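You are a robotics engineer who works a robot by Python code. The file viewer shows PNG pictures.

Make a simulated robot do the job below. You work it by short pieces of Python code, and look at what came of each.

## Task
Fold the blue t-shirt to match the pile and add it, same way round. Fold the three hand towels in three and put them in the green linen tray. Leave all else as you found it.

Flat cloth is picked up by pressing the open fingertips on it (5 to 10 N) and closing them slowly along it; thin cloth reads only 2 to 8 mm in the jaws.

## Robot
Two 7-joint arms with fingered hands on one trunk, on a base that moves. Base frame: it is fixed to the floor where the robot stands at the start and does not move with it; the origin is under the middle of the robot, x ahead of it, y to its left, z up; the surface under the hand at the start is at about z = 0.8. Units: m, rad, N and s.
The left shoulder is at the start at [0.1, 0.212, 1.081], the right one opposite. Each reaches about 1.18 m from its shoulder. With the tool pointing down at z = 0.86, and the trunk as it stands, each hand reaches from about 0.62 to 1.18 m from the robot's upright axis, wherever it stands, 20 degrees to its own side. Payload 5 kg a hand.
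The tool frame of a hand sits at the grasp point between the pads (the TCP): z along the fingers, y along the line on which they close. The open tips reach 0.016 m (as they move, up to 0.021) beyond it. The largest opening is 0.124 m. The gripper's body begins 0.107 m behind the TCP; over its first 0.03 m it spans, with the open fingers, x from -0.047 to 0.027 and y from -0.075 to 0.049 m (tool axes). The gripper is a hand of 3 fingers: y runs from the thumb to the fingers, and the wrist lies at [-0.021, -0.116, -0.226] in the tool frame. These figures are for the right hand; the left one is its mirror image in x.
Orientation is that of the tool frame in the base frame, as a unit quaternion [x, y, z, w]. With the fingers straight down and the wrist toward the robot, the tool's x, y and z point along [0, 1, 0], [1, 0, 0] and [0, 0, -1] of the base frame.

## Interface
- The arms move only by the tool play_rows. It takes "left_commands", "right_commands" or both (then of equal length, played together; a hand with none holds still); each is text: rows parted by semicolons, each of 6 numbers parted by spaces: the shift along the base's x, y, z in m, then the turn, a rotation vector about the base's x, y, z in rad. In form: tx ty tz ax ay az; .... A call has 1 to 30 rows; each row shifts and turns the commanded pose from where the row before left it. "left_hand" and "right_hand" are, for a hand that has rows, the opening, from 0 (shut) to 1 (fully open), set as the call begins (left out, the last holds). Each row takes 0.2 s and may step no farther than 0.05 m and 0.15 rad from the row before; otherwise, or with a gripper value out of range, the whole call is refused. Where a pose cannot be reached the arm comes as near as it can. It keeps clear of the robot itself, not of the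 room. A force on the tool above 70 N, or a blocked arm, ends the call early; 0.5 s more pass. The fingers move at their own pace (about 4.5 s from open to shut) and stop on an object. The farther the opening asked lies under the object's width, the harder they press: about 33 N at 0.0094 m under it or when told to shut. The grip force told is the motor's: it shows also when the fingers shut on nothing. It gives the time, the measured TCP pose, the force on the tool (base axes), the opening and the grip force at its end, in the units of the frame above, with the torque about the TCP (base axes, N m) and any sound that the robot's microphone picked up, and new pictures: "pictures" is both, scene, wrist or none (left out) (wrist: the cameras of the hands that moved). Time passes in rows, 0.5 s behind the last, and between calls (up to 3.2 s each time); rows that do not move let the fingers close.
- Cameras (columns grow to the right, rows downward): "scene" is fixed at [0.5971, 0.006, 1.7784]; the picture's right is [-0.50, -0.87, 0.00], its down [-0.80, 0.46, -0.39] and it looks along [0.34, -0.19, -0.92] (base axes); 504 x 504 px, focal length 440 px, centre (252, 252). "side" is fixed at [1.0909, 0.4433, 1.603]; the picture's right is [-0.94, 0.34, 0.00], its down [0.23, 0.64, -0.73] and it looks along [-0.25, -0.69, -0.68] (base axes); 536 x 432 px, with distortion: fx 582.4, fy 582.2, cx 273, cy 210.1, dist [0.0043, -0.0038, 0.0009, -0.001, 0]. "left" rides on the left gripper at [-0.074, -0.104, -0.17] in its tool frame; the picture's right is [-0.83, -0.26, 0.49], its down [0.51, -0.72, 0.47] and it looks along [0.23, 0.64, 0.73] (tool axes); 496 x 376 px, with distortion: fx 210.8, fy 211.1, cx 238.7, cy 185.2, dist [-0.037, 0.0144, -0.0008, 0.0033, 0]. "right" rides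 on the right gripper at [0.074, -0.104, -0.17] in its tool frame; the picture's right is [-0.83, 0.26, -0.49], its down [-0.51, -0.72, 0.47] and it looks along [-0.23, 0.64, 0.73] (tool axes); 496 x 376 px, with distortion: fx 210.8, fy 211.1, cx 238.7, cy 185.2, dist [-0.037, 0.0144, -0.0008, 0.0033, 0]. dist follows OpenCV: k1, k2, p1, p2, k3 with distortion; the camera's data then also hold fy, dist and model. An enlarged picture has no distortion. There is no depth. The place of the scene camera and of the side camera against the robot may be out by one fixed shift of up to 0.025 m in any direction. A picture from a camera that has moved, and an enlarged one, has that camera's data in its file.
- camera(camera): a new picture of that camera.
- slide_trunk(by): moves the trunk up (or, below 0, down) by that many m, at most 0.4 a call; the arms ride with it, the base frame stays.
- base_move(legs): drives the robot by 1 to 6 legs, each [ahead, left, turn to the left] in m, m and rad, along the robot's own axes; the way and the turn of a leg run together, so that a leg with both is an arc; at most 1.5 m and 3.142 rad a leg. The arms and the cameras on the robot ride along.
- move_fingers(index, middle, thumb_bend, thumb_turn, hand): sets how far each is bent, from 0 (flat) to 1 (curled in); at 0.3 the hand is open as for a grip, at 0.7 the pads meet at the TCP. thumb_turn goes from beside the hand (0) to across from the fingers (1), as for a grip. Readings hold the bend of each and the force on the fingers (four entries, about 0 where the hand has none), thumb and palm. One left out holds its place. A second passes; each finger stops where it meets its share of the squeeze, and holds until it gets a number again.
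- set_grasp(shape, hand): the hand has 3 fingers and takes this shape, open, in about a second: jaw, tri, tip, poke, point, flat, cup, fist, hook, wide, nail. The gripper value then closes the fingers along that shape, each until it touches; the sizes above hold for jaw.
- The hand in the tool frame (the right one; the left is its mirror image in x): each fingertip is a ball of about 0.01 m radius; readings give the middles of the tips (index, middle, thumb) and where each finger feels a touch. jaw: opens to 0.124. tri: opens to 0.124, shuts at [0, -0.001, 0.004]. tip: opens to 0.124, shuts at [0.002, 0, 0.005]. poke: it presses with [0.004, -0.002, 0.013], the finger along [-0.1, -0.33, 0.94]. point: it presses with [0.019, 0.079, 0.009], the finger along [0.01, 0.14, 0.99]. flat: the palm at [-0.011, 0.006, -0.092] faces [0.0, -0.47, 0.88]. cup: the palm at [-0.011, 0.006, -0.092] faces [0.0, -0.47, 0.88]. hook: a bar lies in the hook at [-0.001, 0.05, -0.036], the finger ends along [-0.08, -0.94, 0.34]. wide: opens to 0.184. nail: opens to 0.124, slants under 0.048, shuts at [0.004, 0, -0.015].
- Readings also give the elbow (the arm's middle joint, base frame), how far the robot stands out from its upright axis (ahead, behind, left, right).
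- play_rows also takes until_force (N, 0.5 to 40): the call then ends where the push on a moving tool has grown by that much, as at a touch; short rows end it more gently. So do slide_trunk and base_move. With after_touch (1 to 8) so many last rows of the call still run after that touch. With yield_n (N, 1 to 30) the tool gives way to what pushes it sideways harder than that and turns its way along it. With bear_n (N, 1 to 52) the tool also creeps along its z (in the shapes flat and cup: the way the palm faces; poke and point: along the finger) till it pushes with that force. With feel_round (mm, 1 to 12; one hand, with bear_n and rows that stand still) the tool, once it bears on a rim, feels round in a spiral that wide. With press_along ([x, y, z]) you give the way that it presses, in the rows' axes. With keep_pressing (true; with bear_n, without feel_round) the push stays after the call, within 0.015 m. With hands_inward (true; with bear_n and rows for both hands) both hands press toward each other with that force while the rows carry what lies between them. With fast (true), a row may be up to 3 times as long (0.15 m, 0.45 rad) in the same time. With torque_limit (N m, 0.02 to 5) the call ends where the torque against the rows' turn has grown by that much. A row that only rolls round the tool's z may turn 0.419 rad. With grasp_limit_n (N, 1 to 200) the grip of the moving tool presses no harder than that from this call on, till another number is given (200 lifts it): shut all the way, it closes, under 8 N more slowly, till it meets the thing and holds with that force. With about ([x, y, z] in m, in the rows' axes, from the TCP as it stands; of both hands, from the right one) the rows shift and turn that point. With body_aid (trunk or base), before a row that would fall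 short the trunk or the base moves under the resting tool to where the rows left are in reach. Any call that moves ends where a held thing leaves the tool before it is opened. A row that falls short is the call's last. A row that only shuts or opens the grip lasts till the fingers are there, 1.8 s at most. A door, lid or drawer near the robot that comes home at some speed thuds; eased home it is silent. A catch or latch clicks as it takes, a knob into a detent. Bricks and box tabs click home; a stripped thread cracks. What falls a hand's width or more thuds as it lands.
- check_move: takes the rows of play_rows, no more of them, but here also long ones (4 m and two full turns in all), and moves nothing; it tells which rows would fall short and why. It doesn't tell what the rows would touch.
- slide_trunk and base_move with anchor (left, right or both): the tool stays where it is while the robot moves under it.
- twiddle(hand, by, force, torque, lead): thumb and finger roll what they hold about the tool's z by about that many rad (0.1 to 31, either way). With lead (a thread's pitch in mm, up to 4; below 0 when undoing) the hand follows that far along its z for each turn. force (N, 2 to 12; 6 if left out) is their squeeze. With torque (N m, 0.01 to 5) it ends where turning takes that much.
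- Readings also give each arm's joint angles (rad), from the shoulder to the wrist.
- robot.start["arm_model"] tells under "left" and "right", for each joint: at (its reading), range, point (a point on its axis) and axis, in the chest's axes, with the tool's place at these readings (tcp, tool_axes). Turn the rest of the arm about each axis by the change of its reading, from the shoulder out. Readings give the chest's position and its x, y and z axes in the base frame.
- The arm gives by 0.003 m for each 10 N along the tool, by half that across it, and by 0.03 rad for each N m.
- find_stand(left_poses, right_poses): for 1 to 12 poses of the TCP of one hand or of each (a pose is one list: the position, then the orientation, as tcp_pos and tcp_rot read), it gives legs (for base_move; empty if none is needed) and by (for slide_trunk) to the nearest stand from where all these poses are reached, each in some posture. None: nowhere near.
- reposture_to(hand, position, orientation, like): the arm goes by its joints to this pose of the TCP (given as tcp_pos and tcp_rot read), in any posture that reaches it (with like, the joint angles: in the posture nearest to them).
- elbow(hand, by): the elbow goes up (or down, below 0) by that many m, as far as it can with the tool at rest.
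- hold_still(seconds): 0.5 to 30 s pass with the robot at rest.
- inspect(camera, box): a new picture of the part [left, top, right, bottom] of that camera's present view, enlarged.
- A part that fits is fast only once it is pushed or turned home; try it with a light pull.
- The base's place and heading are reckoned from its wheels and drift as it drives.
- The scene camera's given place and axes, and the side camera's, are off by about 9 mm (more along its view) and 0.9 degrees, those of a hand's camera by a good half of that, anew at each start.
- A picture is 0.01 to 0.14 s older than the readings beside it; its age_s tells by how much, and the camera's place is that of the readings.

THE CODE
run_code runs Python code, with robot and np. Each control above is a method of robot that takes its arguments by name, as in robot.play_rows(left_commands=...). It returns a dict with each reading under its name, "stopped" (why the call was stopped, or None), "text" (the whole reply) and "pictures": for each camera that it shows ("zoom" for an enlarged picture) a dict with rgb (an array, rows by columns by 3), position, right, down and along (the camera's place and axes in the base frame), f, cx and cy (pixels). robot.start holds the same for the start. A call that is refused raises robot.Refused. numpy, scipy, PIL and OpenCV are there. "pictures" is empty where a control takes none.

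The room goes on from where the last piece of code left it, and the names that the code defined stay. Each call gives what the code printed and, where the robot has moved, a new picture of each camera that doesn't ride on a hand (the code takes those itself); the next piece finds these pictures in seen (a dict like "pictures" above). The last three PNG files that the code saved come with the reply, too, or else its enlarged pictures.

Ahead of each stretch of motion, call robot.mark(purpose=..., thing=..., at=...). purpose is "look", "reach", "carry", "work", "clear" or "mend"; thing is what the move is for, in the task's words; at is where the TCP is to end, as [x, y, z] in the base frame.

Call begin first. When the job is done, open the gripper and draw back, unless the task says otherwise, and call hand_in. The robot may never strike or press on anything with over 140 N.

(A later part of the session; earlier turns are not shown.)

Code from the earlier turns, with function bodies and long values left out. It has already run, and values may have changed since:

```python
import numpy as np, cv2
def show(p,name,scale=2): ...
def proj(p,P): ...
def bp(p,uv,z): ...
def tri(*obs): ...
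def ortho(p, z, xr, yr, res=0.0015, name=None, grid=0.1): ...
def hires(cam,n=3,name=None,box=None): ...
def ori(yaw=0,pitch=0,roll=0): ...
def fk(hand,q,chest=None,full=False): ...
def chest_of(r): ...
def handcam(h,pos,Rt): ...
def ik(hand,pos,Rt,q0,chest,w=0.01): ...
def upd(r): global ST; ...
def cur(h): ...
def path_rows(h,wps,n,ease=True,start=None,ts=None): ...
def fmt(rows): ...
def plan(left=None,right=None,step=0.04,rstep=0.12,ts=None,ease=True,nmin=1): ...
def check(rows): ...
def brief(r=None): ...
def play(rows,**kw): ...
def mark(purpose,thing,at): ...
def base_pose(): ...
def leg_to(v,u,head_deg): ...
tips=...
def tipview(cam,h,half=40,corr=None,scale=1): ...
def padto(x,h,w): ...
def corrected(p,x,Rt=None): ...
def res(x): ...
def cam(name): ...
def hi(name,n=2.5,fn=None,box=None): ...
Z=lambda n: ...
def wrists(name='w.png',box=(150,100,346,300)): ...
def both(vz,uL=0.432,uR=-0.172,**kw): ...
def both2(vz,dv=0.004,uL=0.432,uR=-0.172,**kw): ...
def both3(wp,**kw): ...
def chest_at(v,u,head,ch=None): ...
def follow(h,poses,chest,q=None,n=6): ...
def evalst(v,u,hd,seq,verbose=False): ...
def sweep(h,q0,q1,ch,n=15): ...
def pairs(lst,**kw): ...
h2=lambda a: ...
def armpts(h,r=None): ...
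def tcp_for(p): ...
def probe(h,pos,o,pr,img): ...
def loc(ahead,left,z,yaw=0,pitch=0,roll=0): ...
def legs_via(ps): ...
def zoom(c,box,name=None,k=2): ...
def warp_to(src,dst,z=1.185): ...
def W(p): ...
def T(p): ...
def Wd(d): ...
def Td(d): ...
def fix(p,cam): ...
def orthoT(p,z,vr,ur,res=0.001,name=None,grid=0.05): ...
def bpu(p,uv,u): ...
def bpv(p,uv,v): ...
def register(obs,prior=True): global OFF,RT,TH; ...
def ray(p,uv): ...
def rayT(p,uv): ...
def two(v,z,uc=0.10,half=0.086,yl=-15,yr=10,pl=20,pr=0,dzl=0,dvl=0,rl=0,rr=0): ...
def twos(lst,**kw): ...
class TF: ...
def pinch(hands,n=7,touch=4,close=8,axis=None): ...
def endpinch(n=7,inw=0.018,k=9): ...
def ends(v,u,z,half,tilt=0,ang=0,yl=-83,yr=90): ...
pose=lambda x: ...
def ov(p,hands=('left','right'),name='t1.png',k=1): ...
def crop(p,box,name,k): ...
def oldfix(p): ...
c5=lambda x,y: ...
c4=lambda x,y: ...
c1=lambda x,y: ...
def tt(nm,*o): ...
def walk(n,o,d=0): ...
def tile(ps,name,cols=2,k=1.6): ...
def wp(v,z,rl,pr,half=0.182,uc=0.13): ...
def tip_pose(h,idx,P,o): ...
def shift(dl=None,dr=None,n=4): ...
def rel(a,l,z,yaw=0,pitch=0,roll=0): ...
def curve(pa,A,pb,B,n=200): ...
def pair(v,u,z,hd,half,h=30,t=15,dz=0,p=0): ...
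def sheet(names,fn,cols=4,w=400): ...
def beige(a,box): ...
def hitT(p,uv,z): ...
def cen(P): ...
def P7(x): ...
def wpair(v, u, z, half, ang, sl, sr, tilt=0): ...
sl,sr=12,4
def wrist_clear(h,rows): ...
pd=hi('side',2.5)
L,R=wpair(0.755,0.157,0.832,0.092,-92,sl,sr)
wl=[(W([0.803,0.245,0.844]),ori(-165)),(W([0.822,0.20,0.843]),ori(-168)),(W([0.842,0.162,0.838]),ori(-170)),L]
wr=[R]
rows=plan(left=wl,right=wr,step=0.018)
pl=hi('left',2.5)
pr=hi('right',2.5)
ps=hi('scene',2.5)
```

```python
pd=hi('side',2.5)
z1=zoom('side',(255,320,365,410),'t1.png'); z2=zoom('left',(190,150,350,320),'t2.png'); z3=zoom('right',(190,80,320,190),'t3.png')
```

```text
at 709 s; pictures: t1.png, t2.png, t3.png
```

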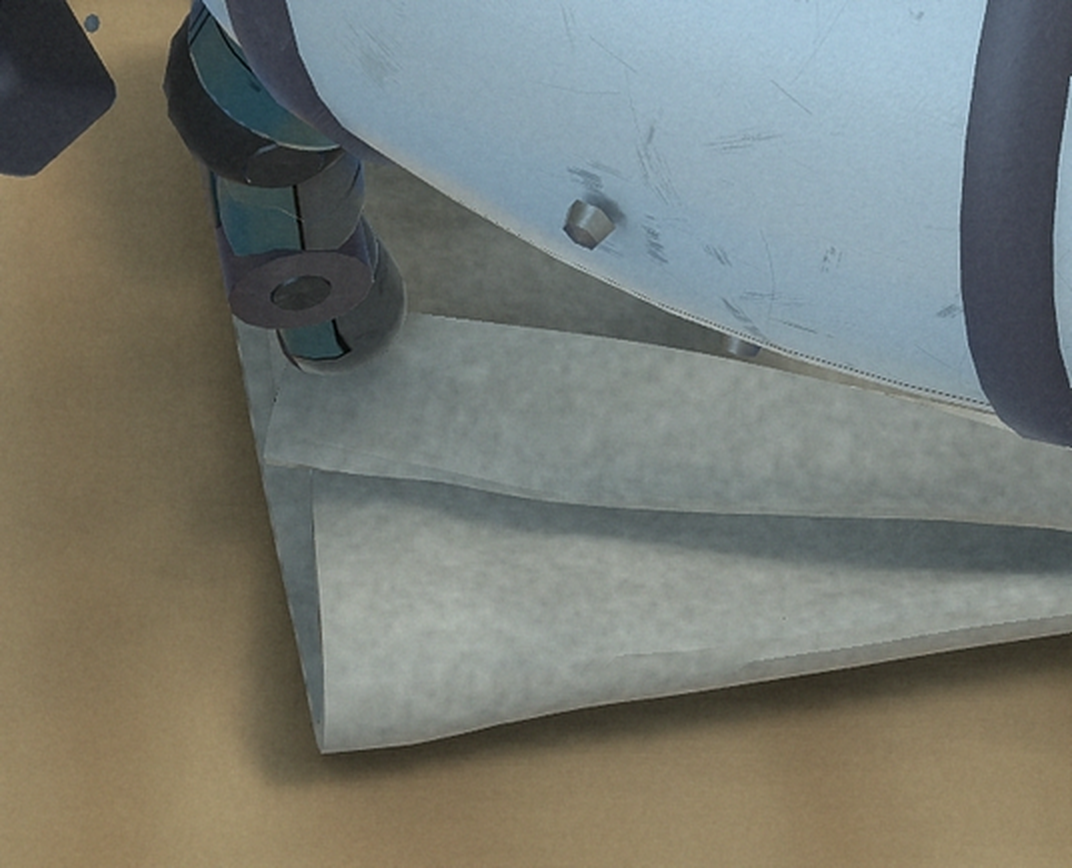

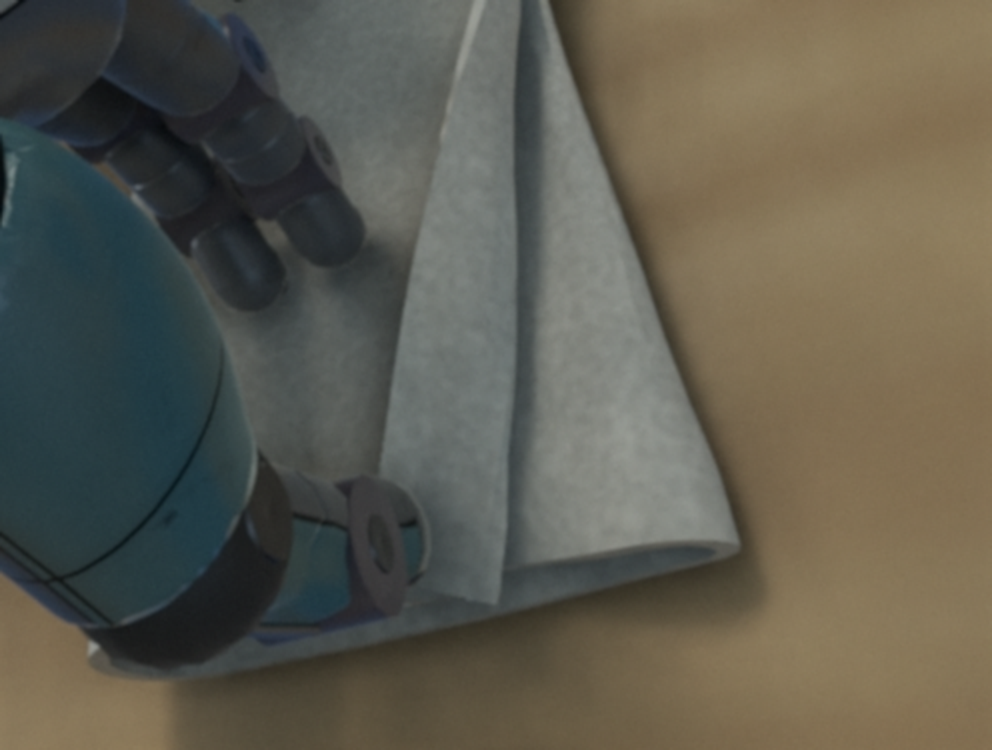

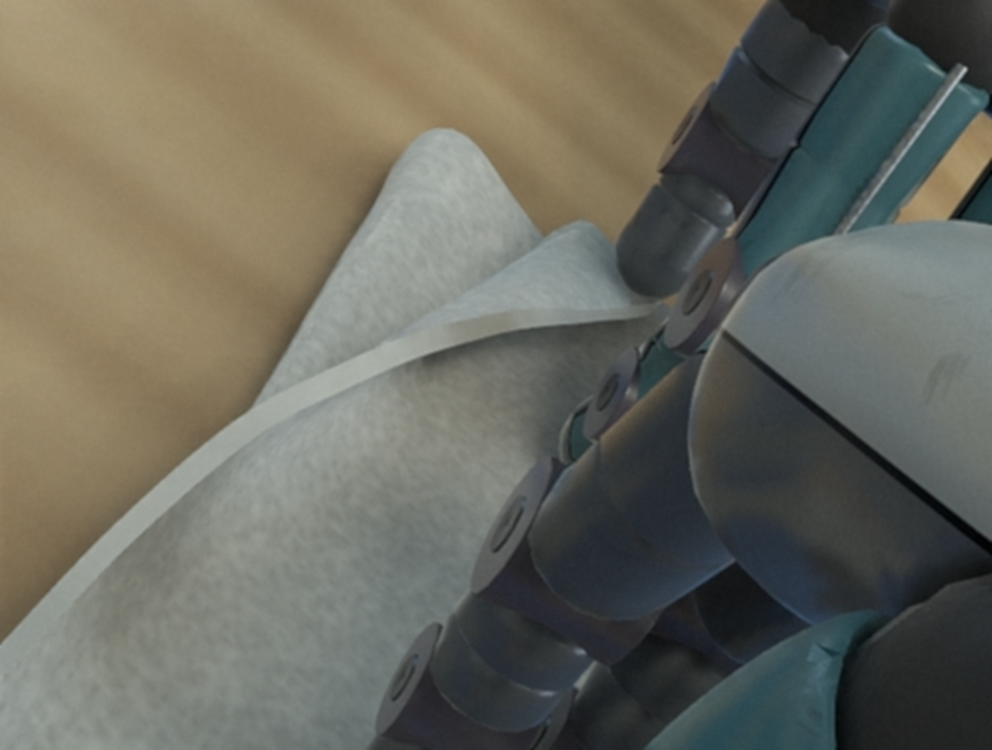

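```python
mark('mend','white hand towel flap corner',W([0.845,0.205,0.834]))
o=cur('left')[1]
rows=plan(left=[(W([0.847,0.178,0.832]),o),(W([0.847,0.205,0.834]),o)],step=0.01)
play(rows); brief()
pl=hi('left',2.5)
ov(pl,('left',),'t1.png'); z1=zoom('side',(255,320,365,420),'t2.png'); z3=zoom('right',(170,70,320,190),'t3.png')
```

```text
t 711.4 stopped: None
  left T [0.8472 0.2048 0.8343] yaw,roll,-pitch [-169.9    0.1   -0.1] F [0.0, 0.3, 0.5] w 0.0521 g 0.1 elbowT [0.6  0.44 1.15]
  right T [0.6632 0.1597 0.832 ] yaw,roll,-pitch [ 2.   0.1 -0.2] F [-0.4, 0.2, 0.5] w 0.0521 g 0.1 elbowT [ 0.66 -0.29  1.14]
at 711 s; pictures: scene, side, t1.png, t2.png, t3.png
```

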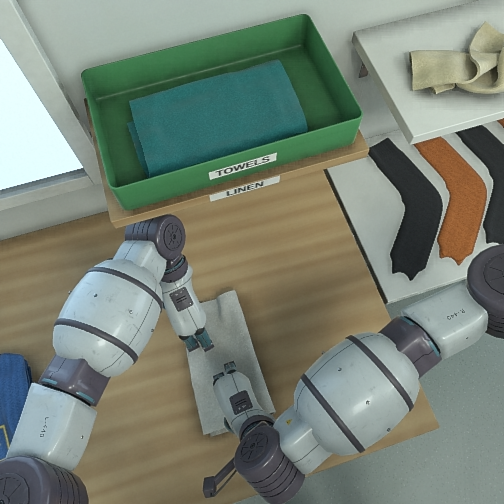

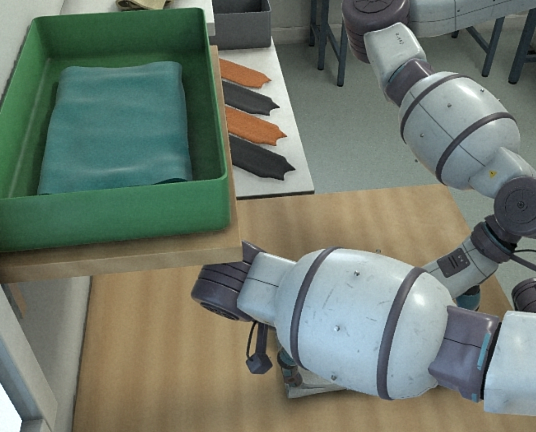

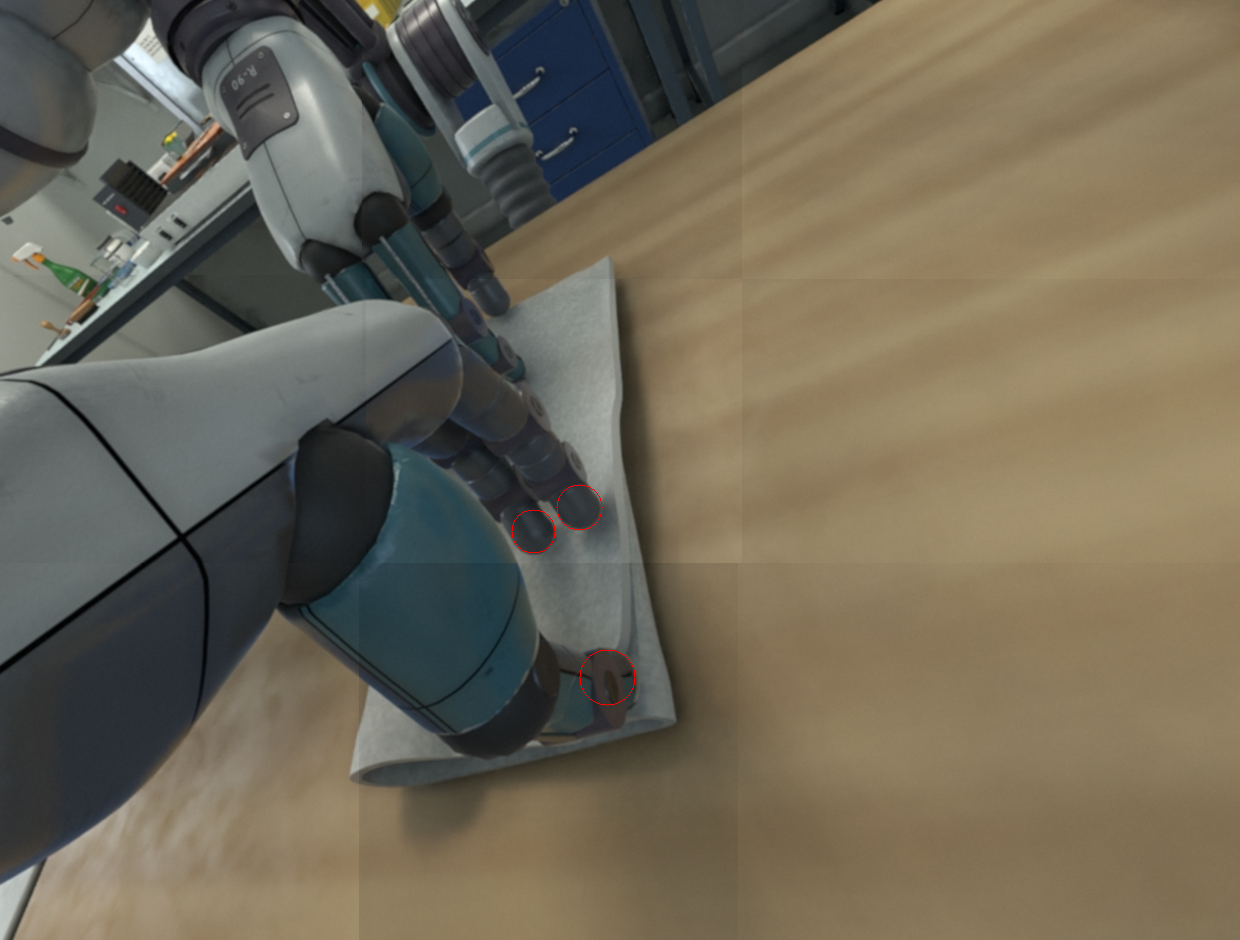

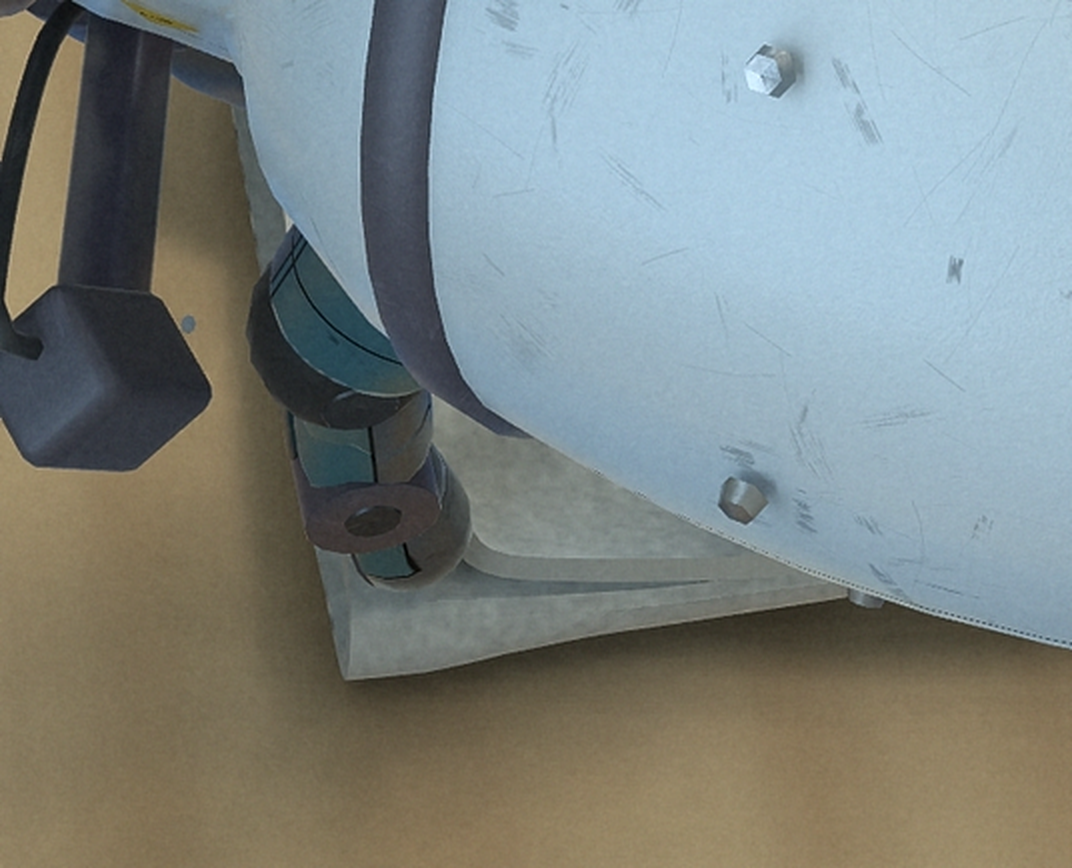

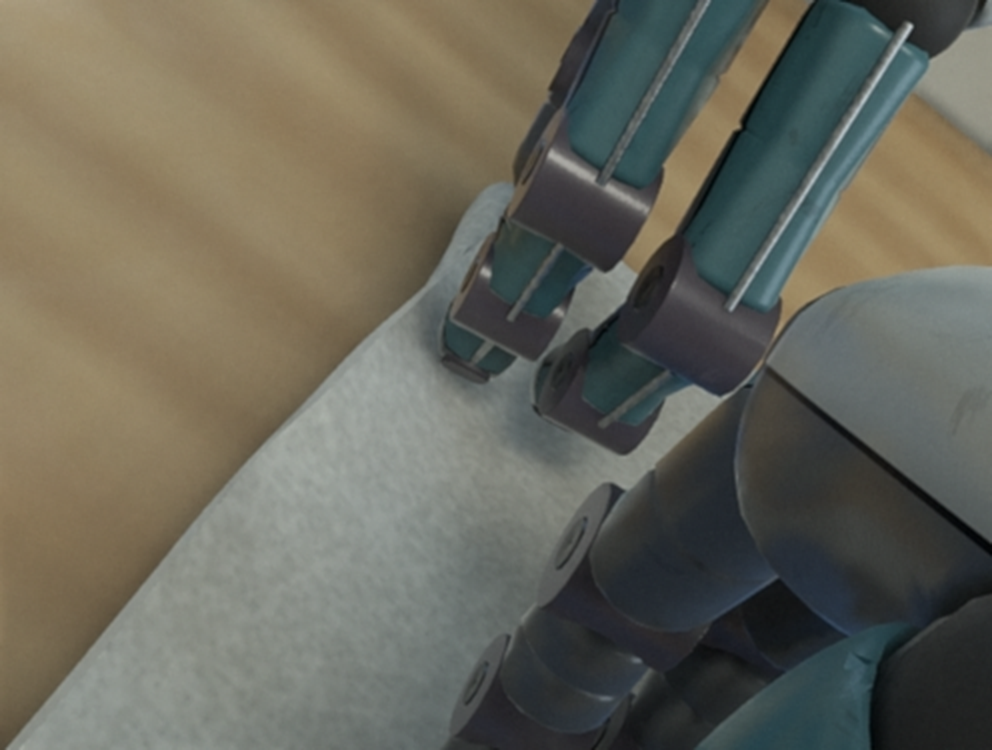

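```python
o=cur('left')[1]
A=np.zeros((7,6)); A[:,:3]=Wd(np.array([0.0,0.003,0.006]))/7
play({'left':A},left_hand=0.8); brief()
z1=zoom('side',(245,320,365,420),'t2.png'); pl=hi('left',2.5); ov(pl,('left',),'t1.png')
```

```text
t 713.9 stopped: None
  left T [0.8469 0.2076 0.8409] yaw,roll,-pitch [-169.9    0.1   -0.1] F [-0.2, 1.0, 0.3] w 0.0992 g 0.0 elbowT [0.6  0.45 1.15]
  right T [0.663  0.1598 0.8318] yaw,roll,-pitch [ 2.   0.1 -0.2] F [-0.4, 0.3, 0.5] w 0.0521 g 0.1 elbowT [ 0.66 -0.29  1.14]
at 714 s; pictures: scene, side, t2.png, t1.png
```

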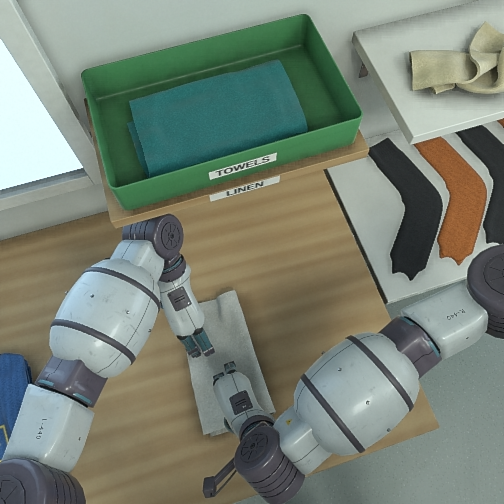

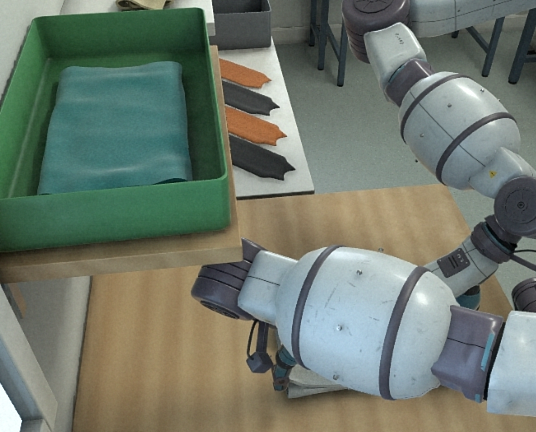

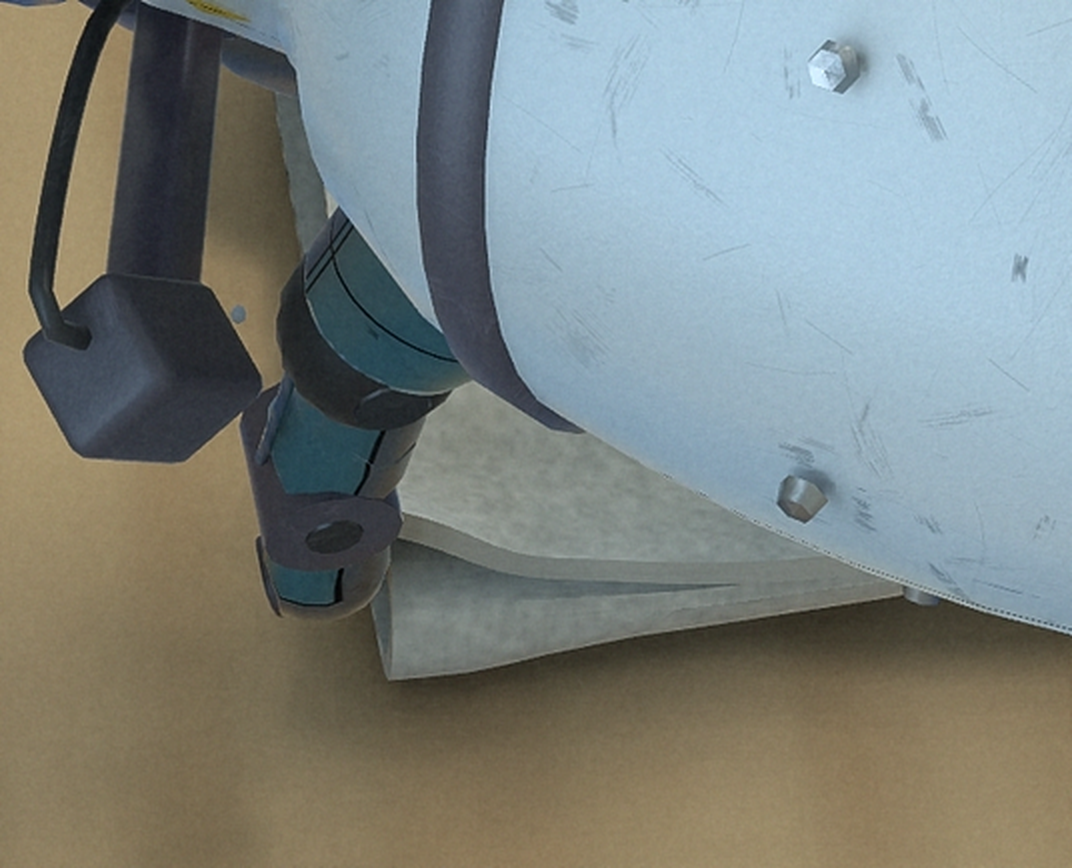

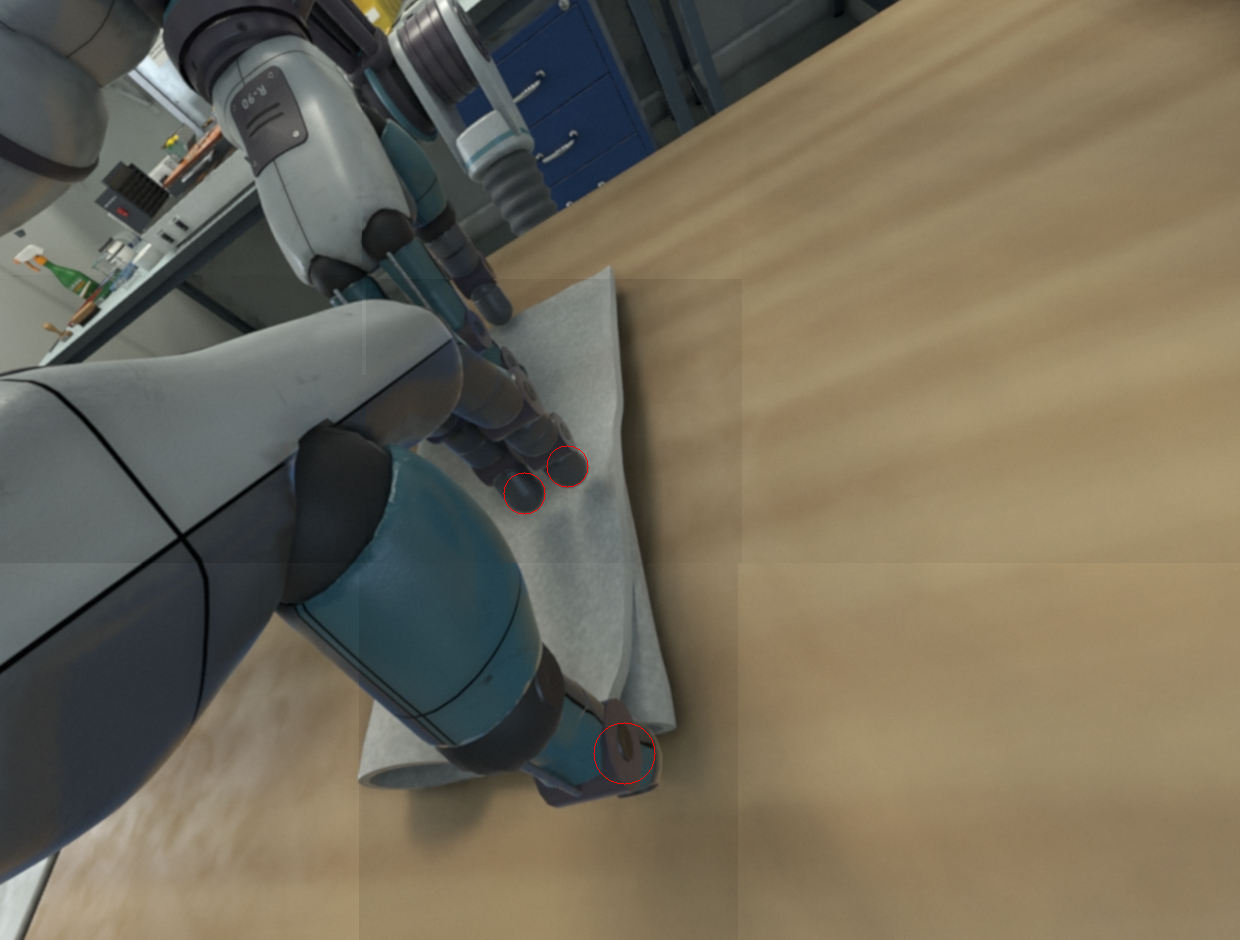

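```python
A=np.zeros((4,6)); A[:,:3]=Wd(np.array([0.003,0.0,0.0]))/4
play({'left':A},left_hand=1.0); brief()
z1=zoom('side',(245,320,365,420),'t2.png'); pl=hi('left',2.5); ov(pl,('left',),'t1.png')
```

```text
t 715.8 stopped: None
  left T [0.8494 0.2076 0.8405] yaw,roll,-pitch [-169.9    0.1   -0.1] F [-0.4, 0.6, 0.2] w 0.1174 g 0.1 elbowT [0.6  0.44 1.15]
  right T [0.663  0.1598 0.8318] yaw,roll,-pitch [ 2.   0.1 -0.2] F [-0.5, 0.2, 0.5] w 0.0521 g 0.0 elbowT [ 0.66 -0.29  1.14]
at 719 s; pictures: scene, side, t2.png, t1.png
```

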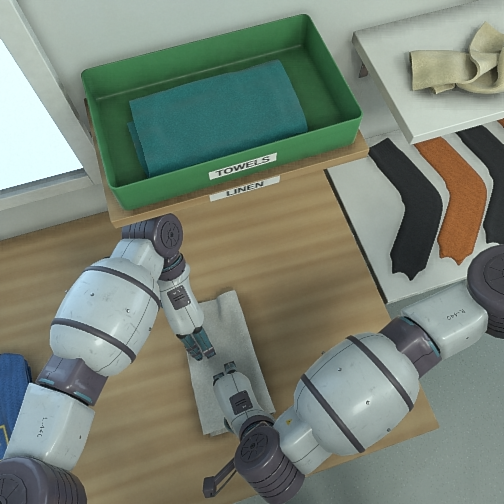

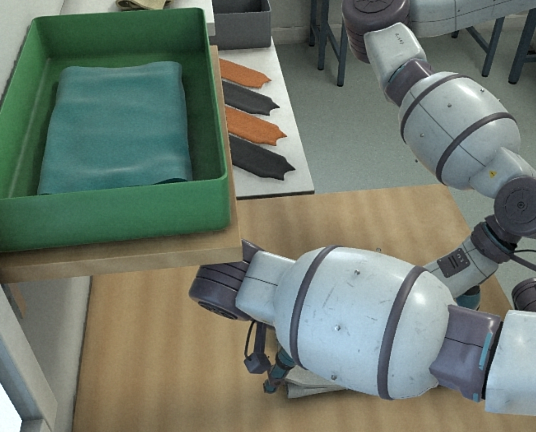

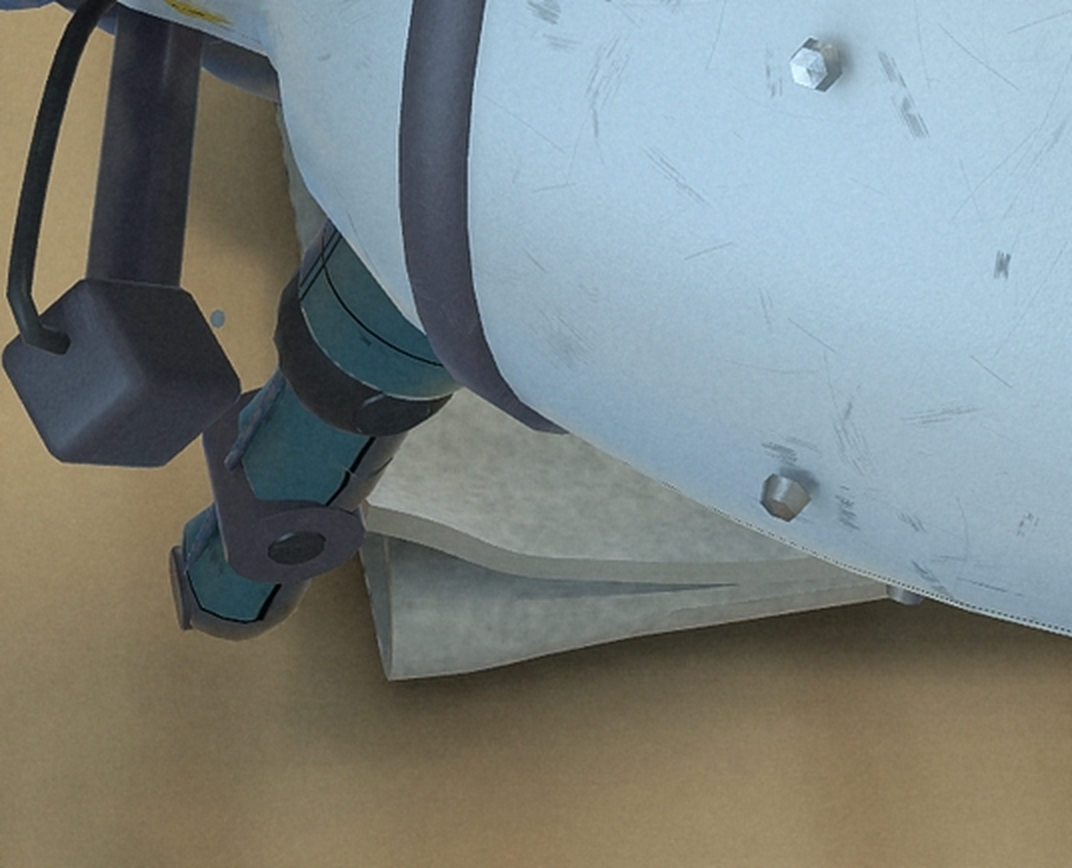

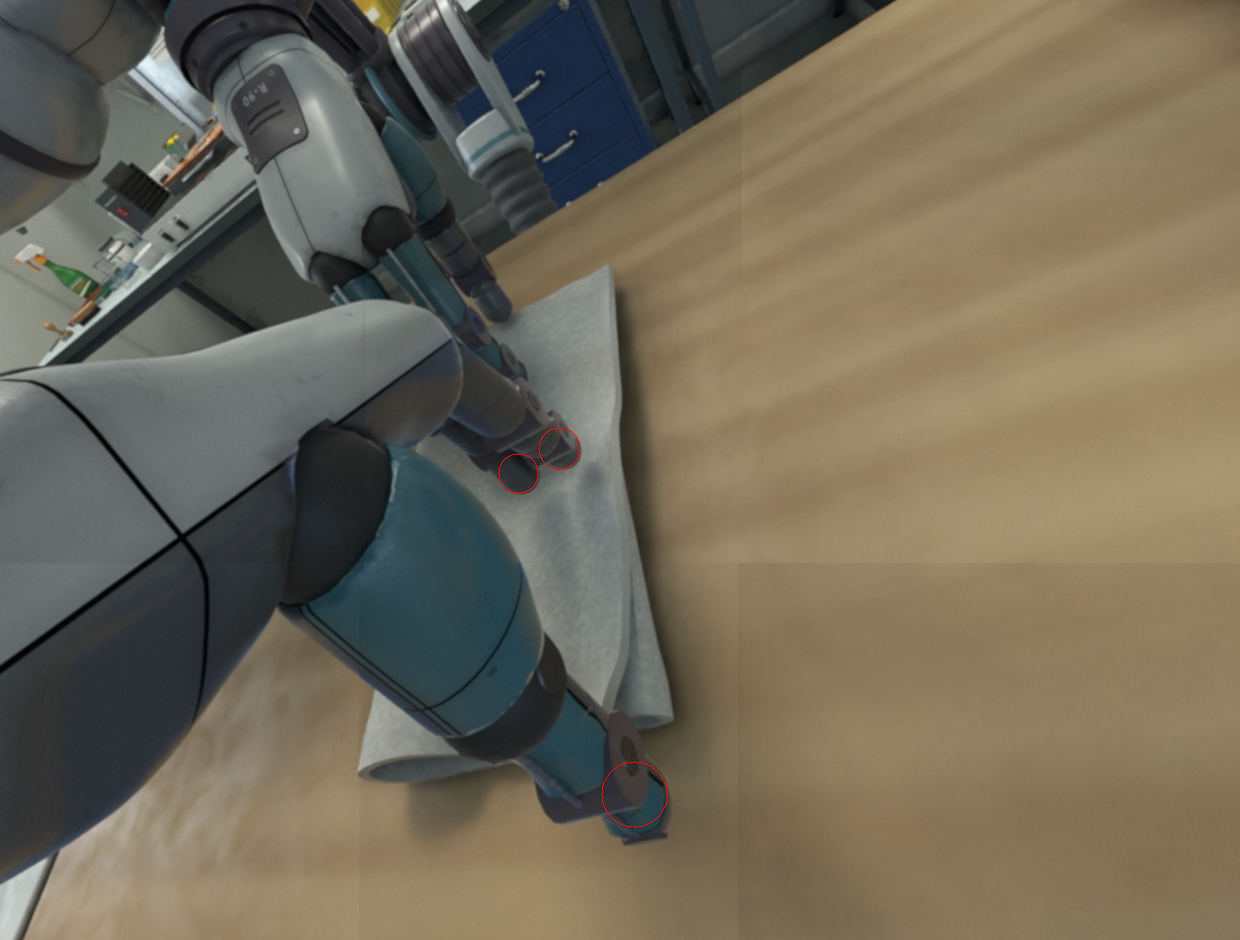

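```python
mark('reach','white hand towel',W([0.847,0.151,0.825]))
o=cur('left')[1]
r1=plan(left=[(W([0.849,0.151,0.841]),o)],step=0.02)
rows={'left':np.vstack([r1['left'],Z(12-len(r1['left']))])}
play(rows,left_hand=0.42); brief()
print(T(tips('left')).round(4))
z1=zoom('side',(245,310,365,420),'t2.png'); pl=hi('left',2.5); ov(pl,('left',),'t1.png')
```

```text
t 721.8 stopped: None
  left T [0.8491 0.1511 0.8415] yaw,roll,-pitch [-169.9    0.1   -0.1] F [0.1, 0.3, 0.1] w 0.0528 g 0.1 elbowT [0.62 0.41 1.14]
  right T [0.663  0.1599 0.8318] yaw,roll,-pitch [ 2.   0.1 -0.2] F [-0.6, 0.1, 0.3] w 0.0521 g 0.1 elbowT [ 0.66 -0.29  1.14]
[[0.812  0.1541 0.8374]
 [0.8166 0.1292 0.8369]
 [0.8856 0.1582 0.8378]]
at 722 s; pictures: scene, side, t2.png, t1.png
```

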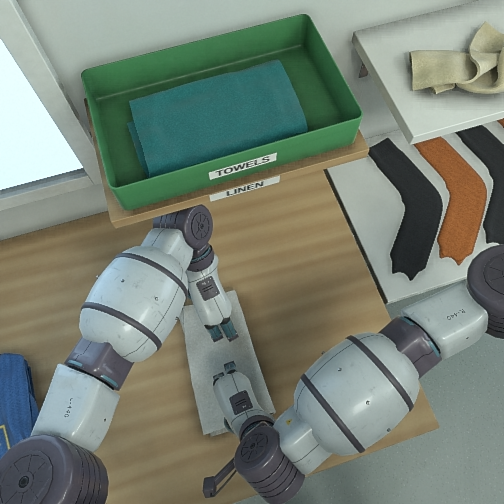

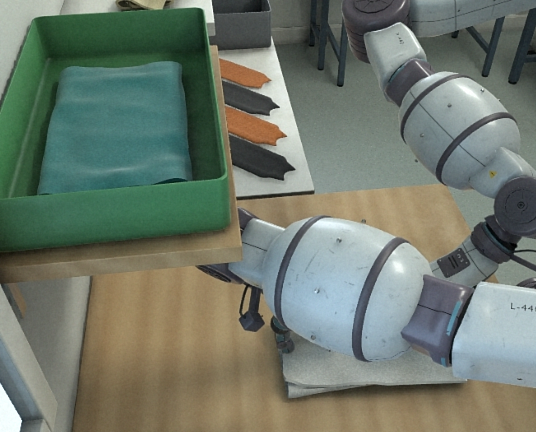

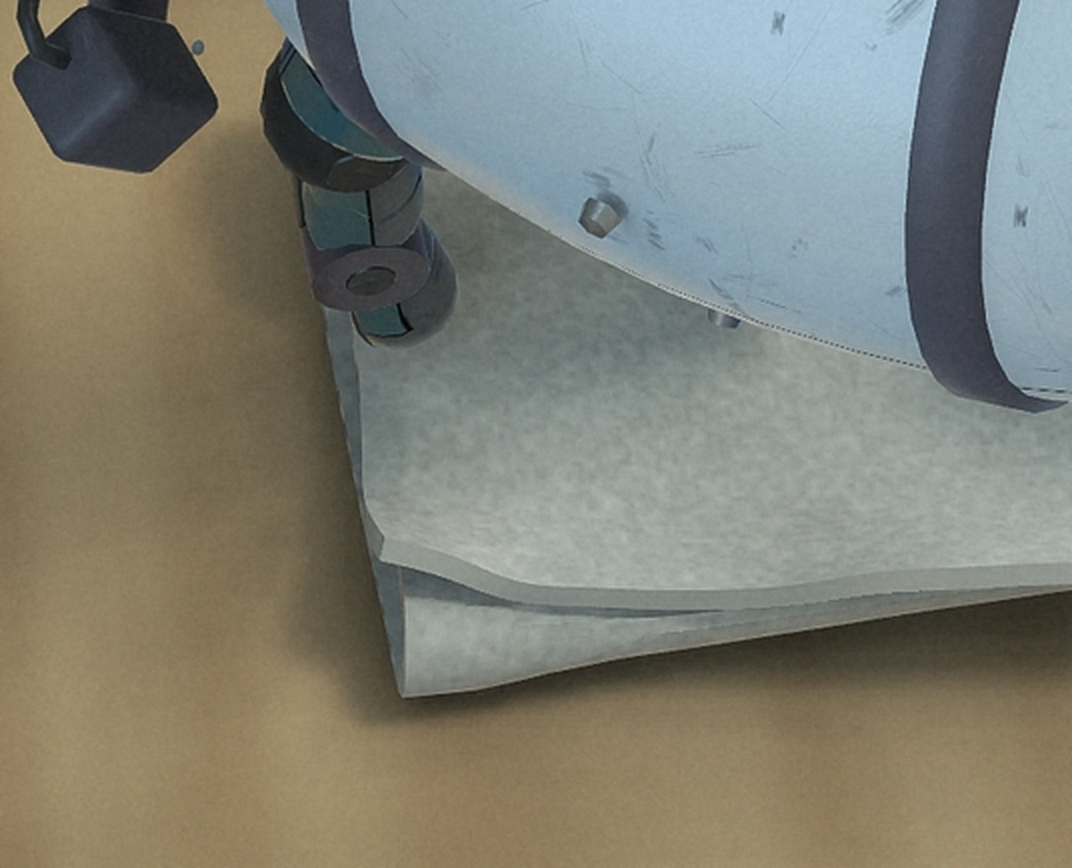

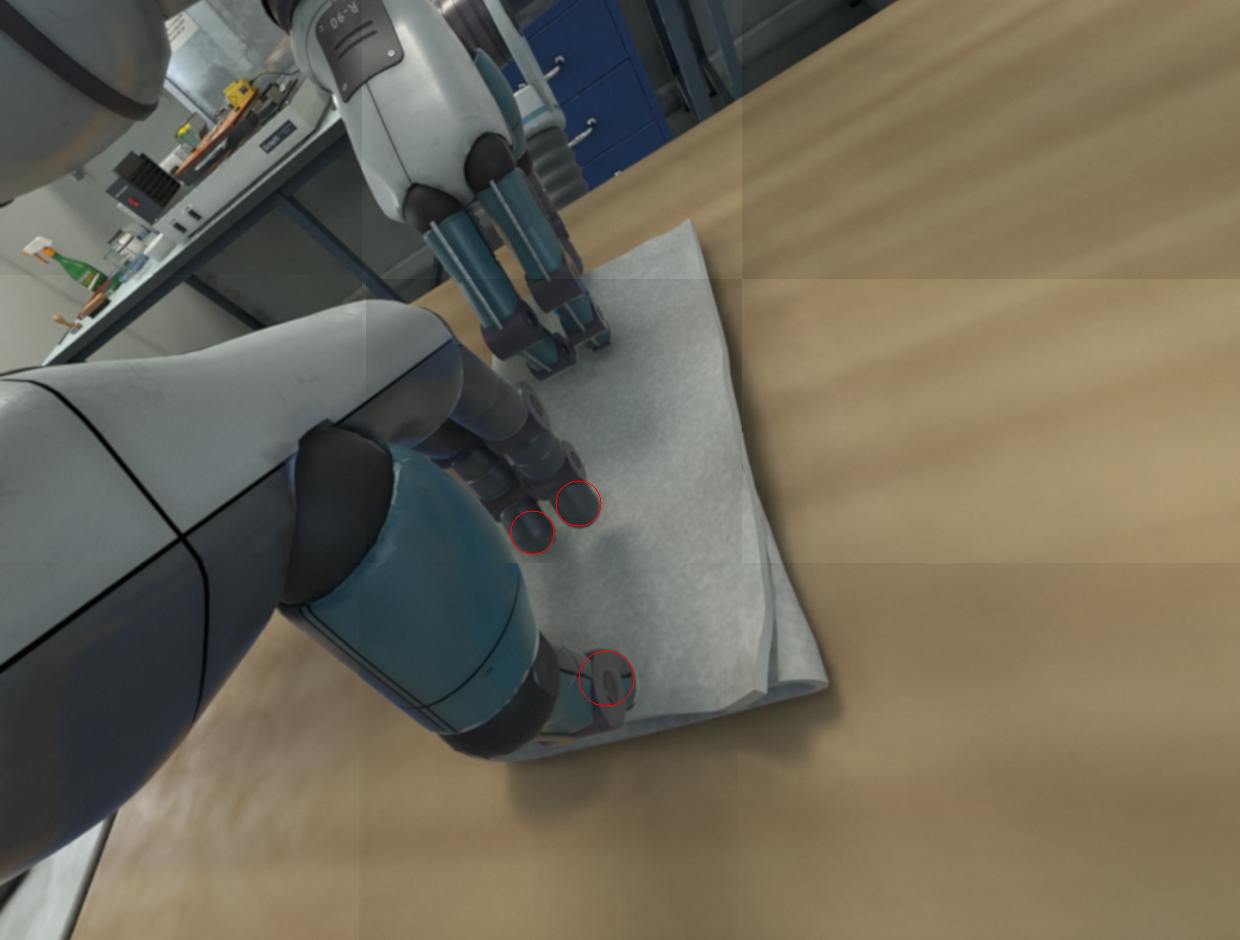

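```python
play(plan(left=[(W([0.844,0.150,0.829]),cur('left')[1])],right=[(W([0.666,0.160,0.828]),cur('right')[1])],step=0.008))
mark('work','white hand towel',W([0.83,0.15,0.822]))
endpinch(inw=0.014)
pl=hi('left',2.5); pr=hi('right',2.5); ps=hi('scene',2.5)
show(pl,'t1.png',1); show(pr,'t2.png',1); show(ps,'t3.png',1)
```

```text
touch [('left', array([0.8441, 0.1499, 0.8233]), [1.0, 0.4, 3.8]), ('right', array([0.6661, 0.1606, 0.8233]), [-1.0, 0.3, 4.5])]
touch [('left', array([0.844 , 0.1498, 0.8223]), [1.3, 0.9, 5.5]), ('right', array([0.6661, 0.1607, 0.8223]), [-0.5, -0.5, 6.0])]
t 730.8 stopped: None
  left T [0.8304 0.1508 0.8216] yaw,roll,-pitch [-169.9    0.1   -0.2] F [2.5, 0.0, 6.7] w 0.0133 g 32.9 elbowT [0.61 0.42 1.13]
  right T [0.6788 0.1599 0.8216] yaw,roll,-pitch [ 2.   0.  -0.3] F [-3.2, 1.1, 6.8] w 0.0118 g 32.7 elbowT [ 0.66 -0.29  1.14]
at 731 s; pictures: scene, side, t1.png, t2.png, t3.png
```

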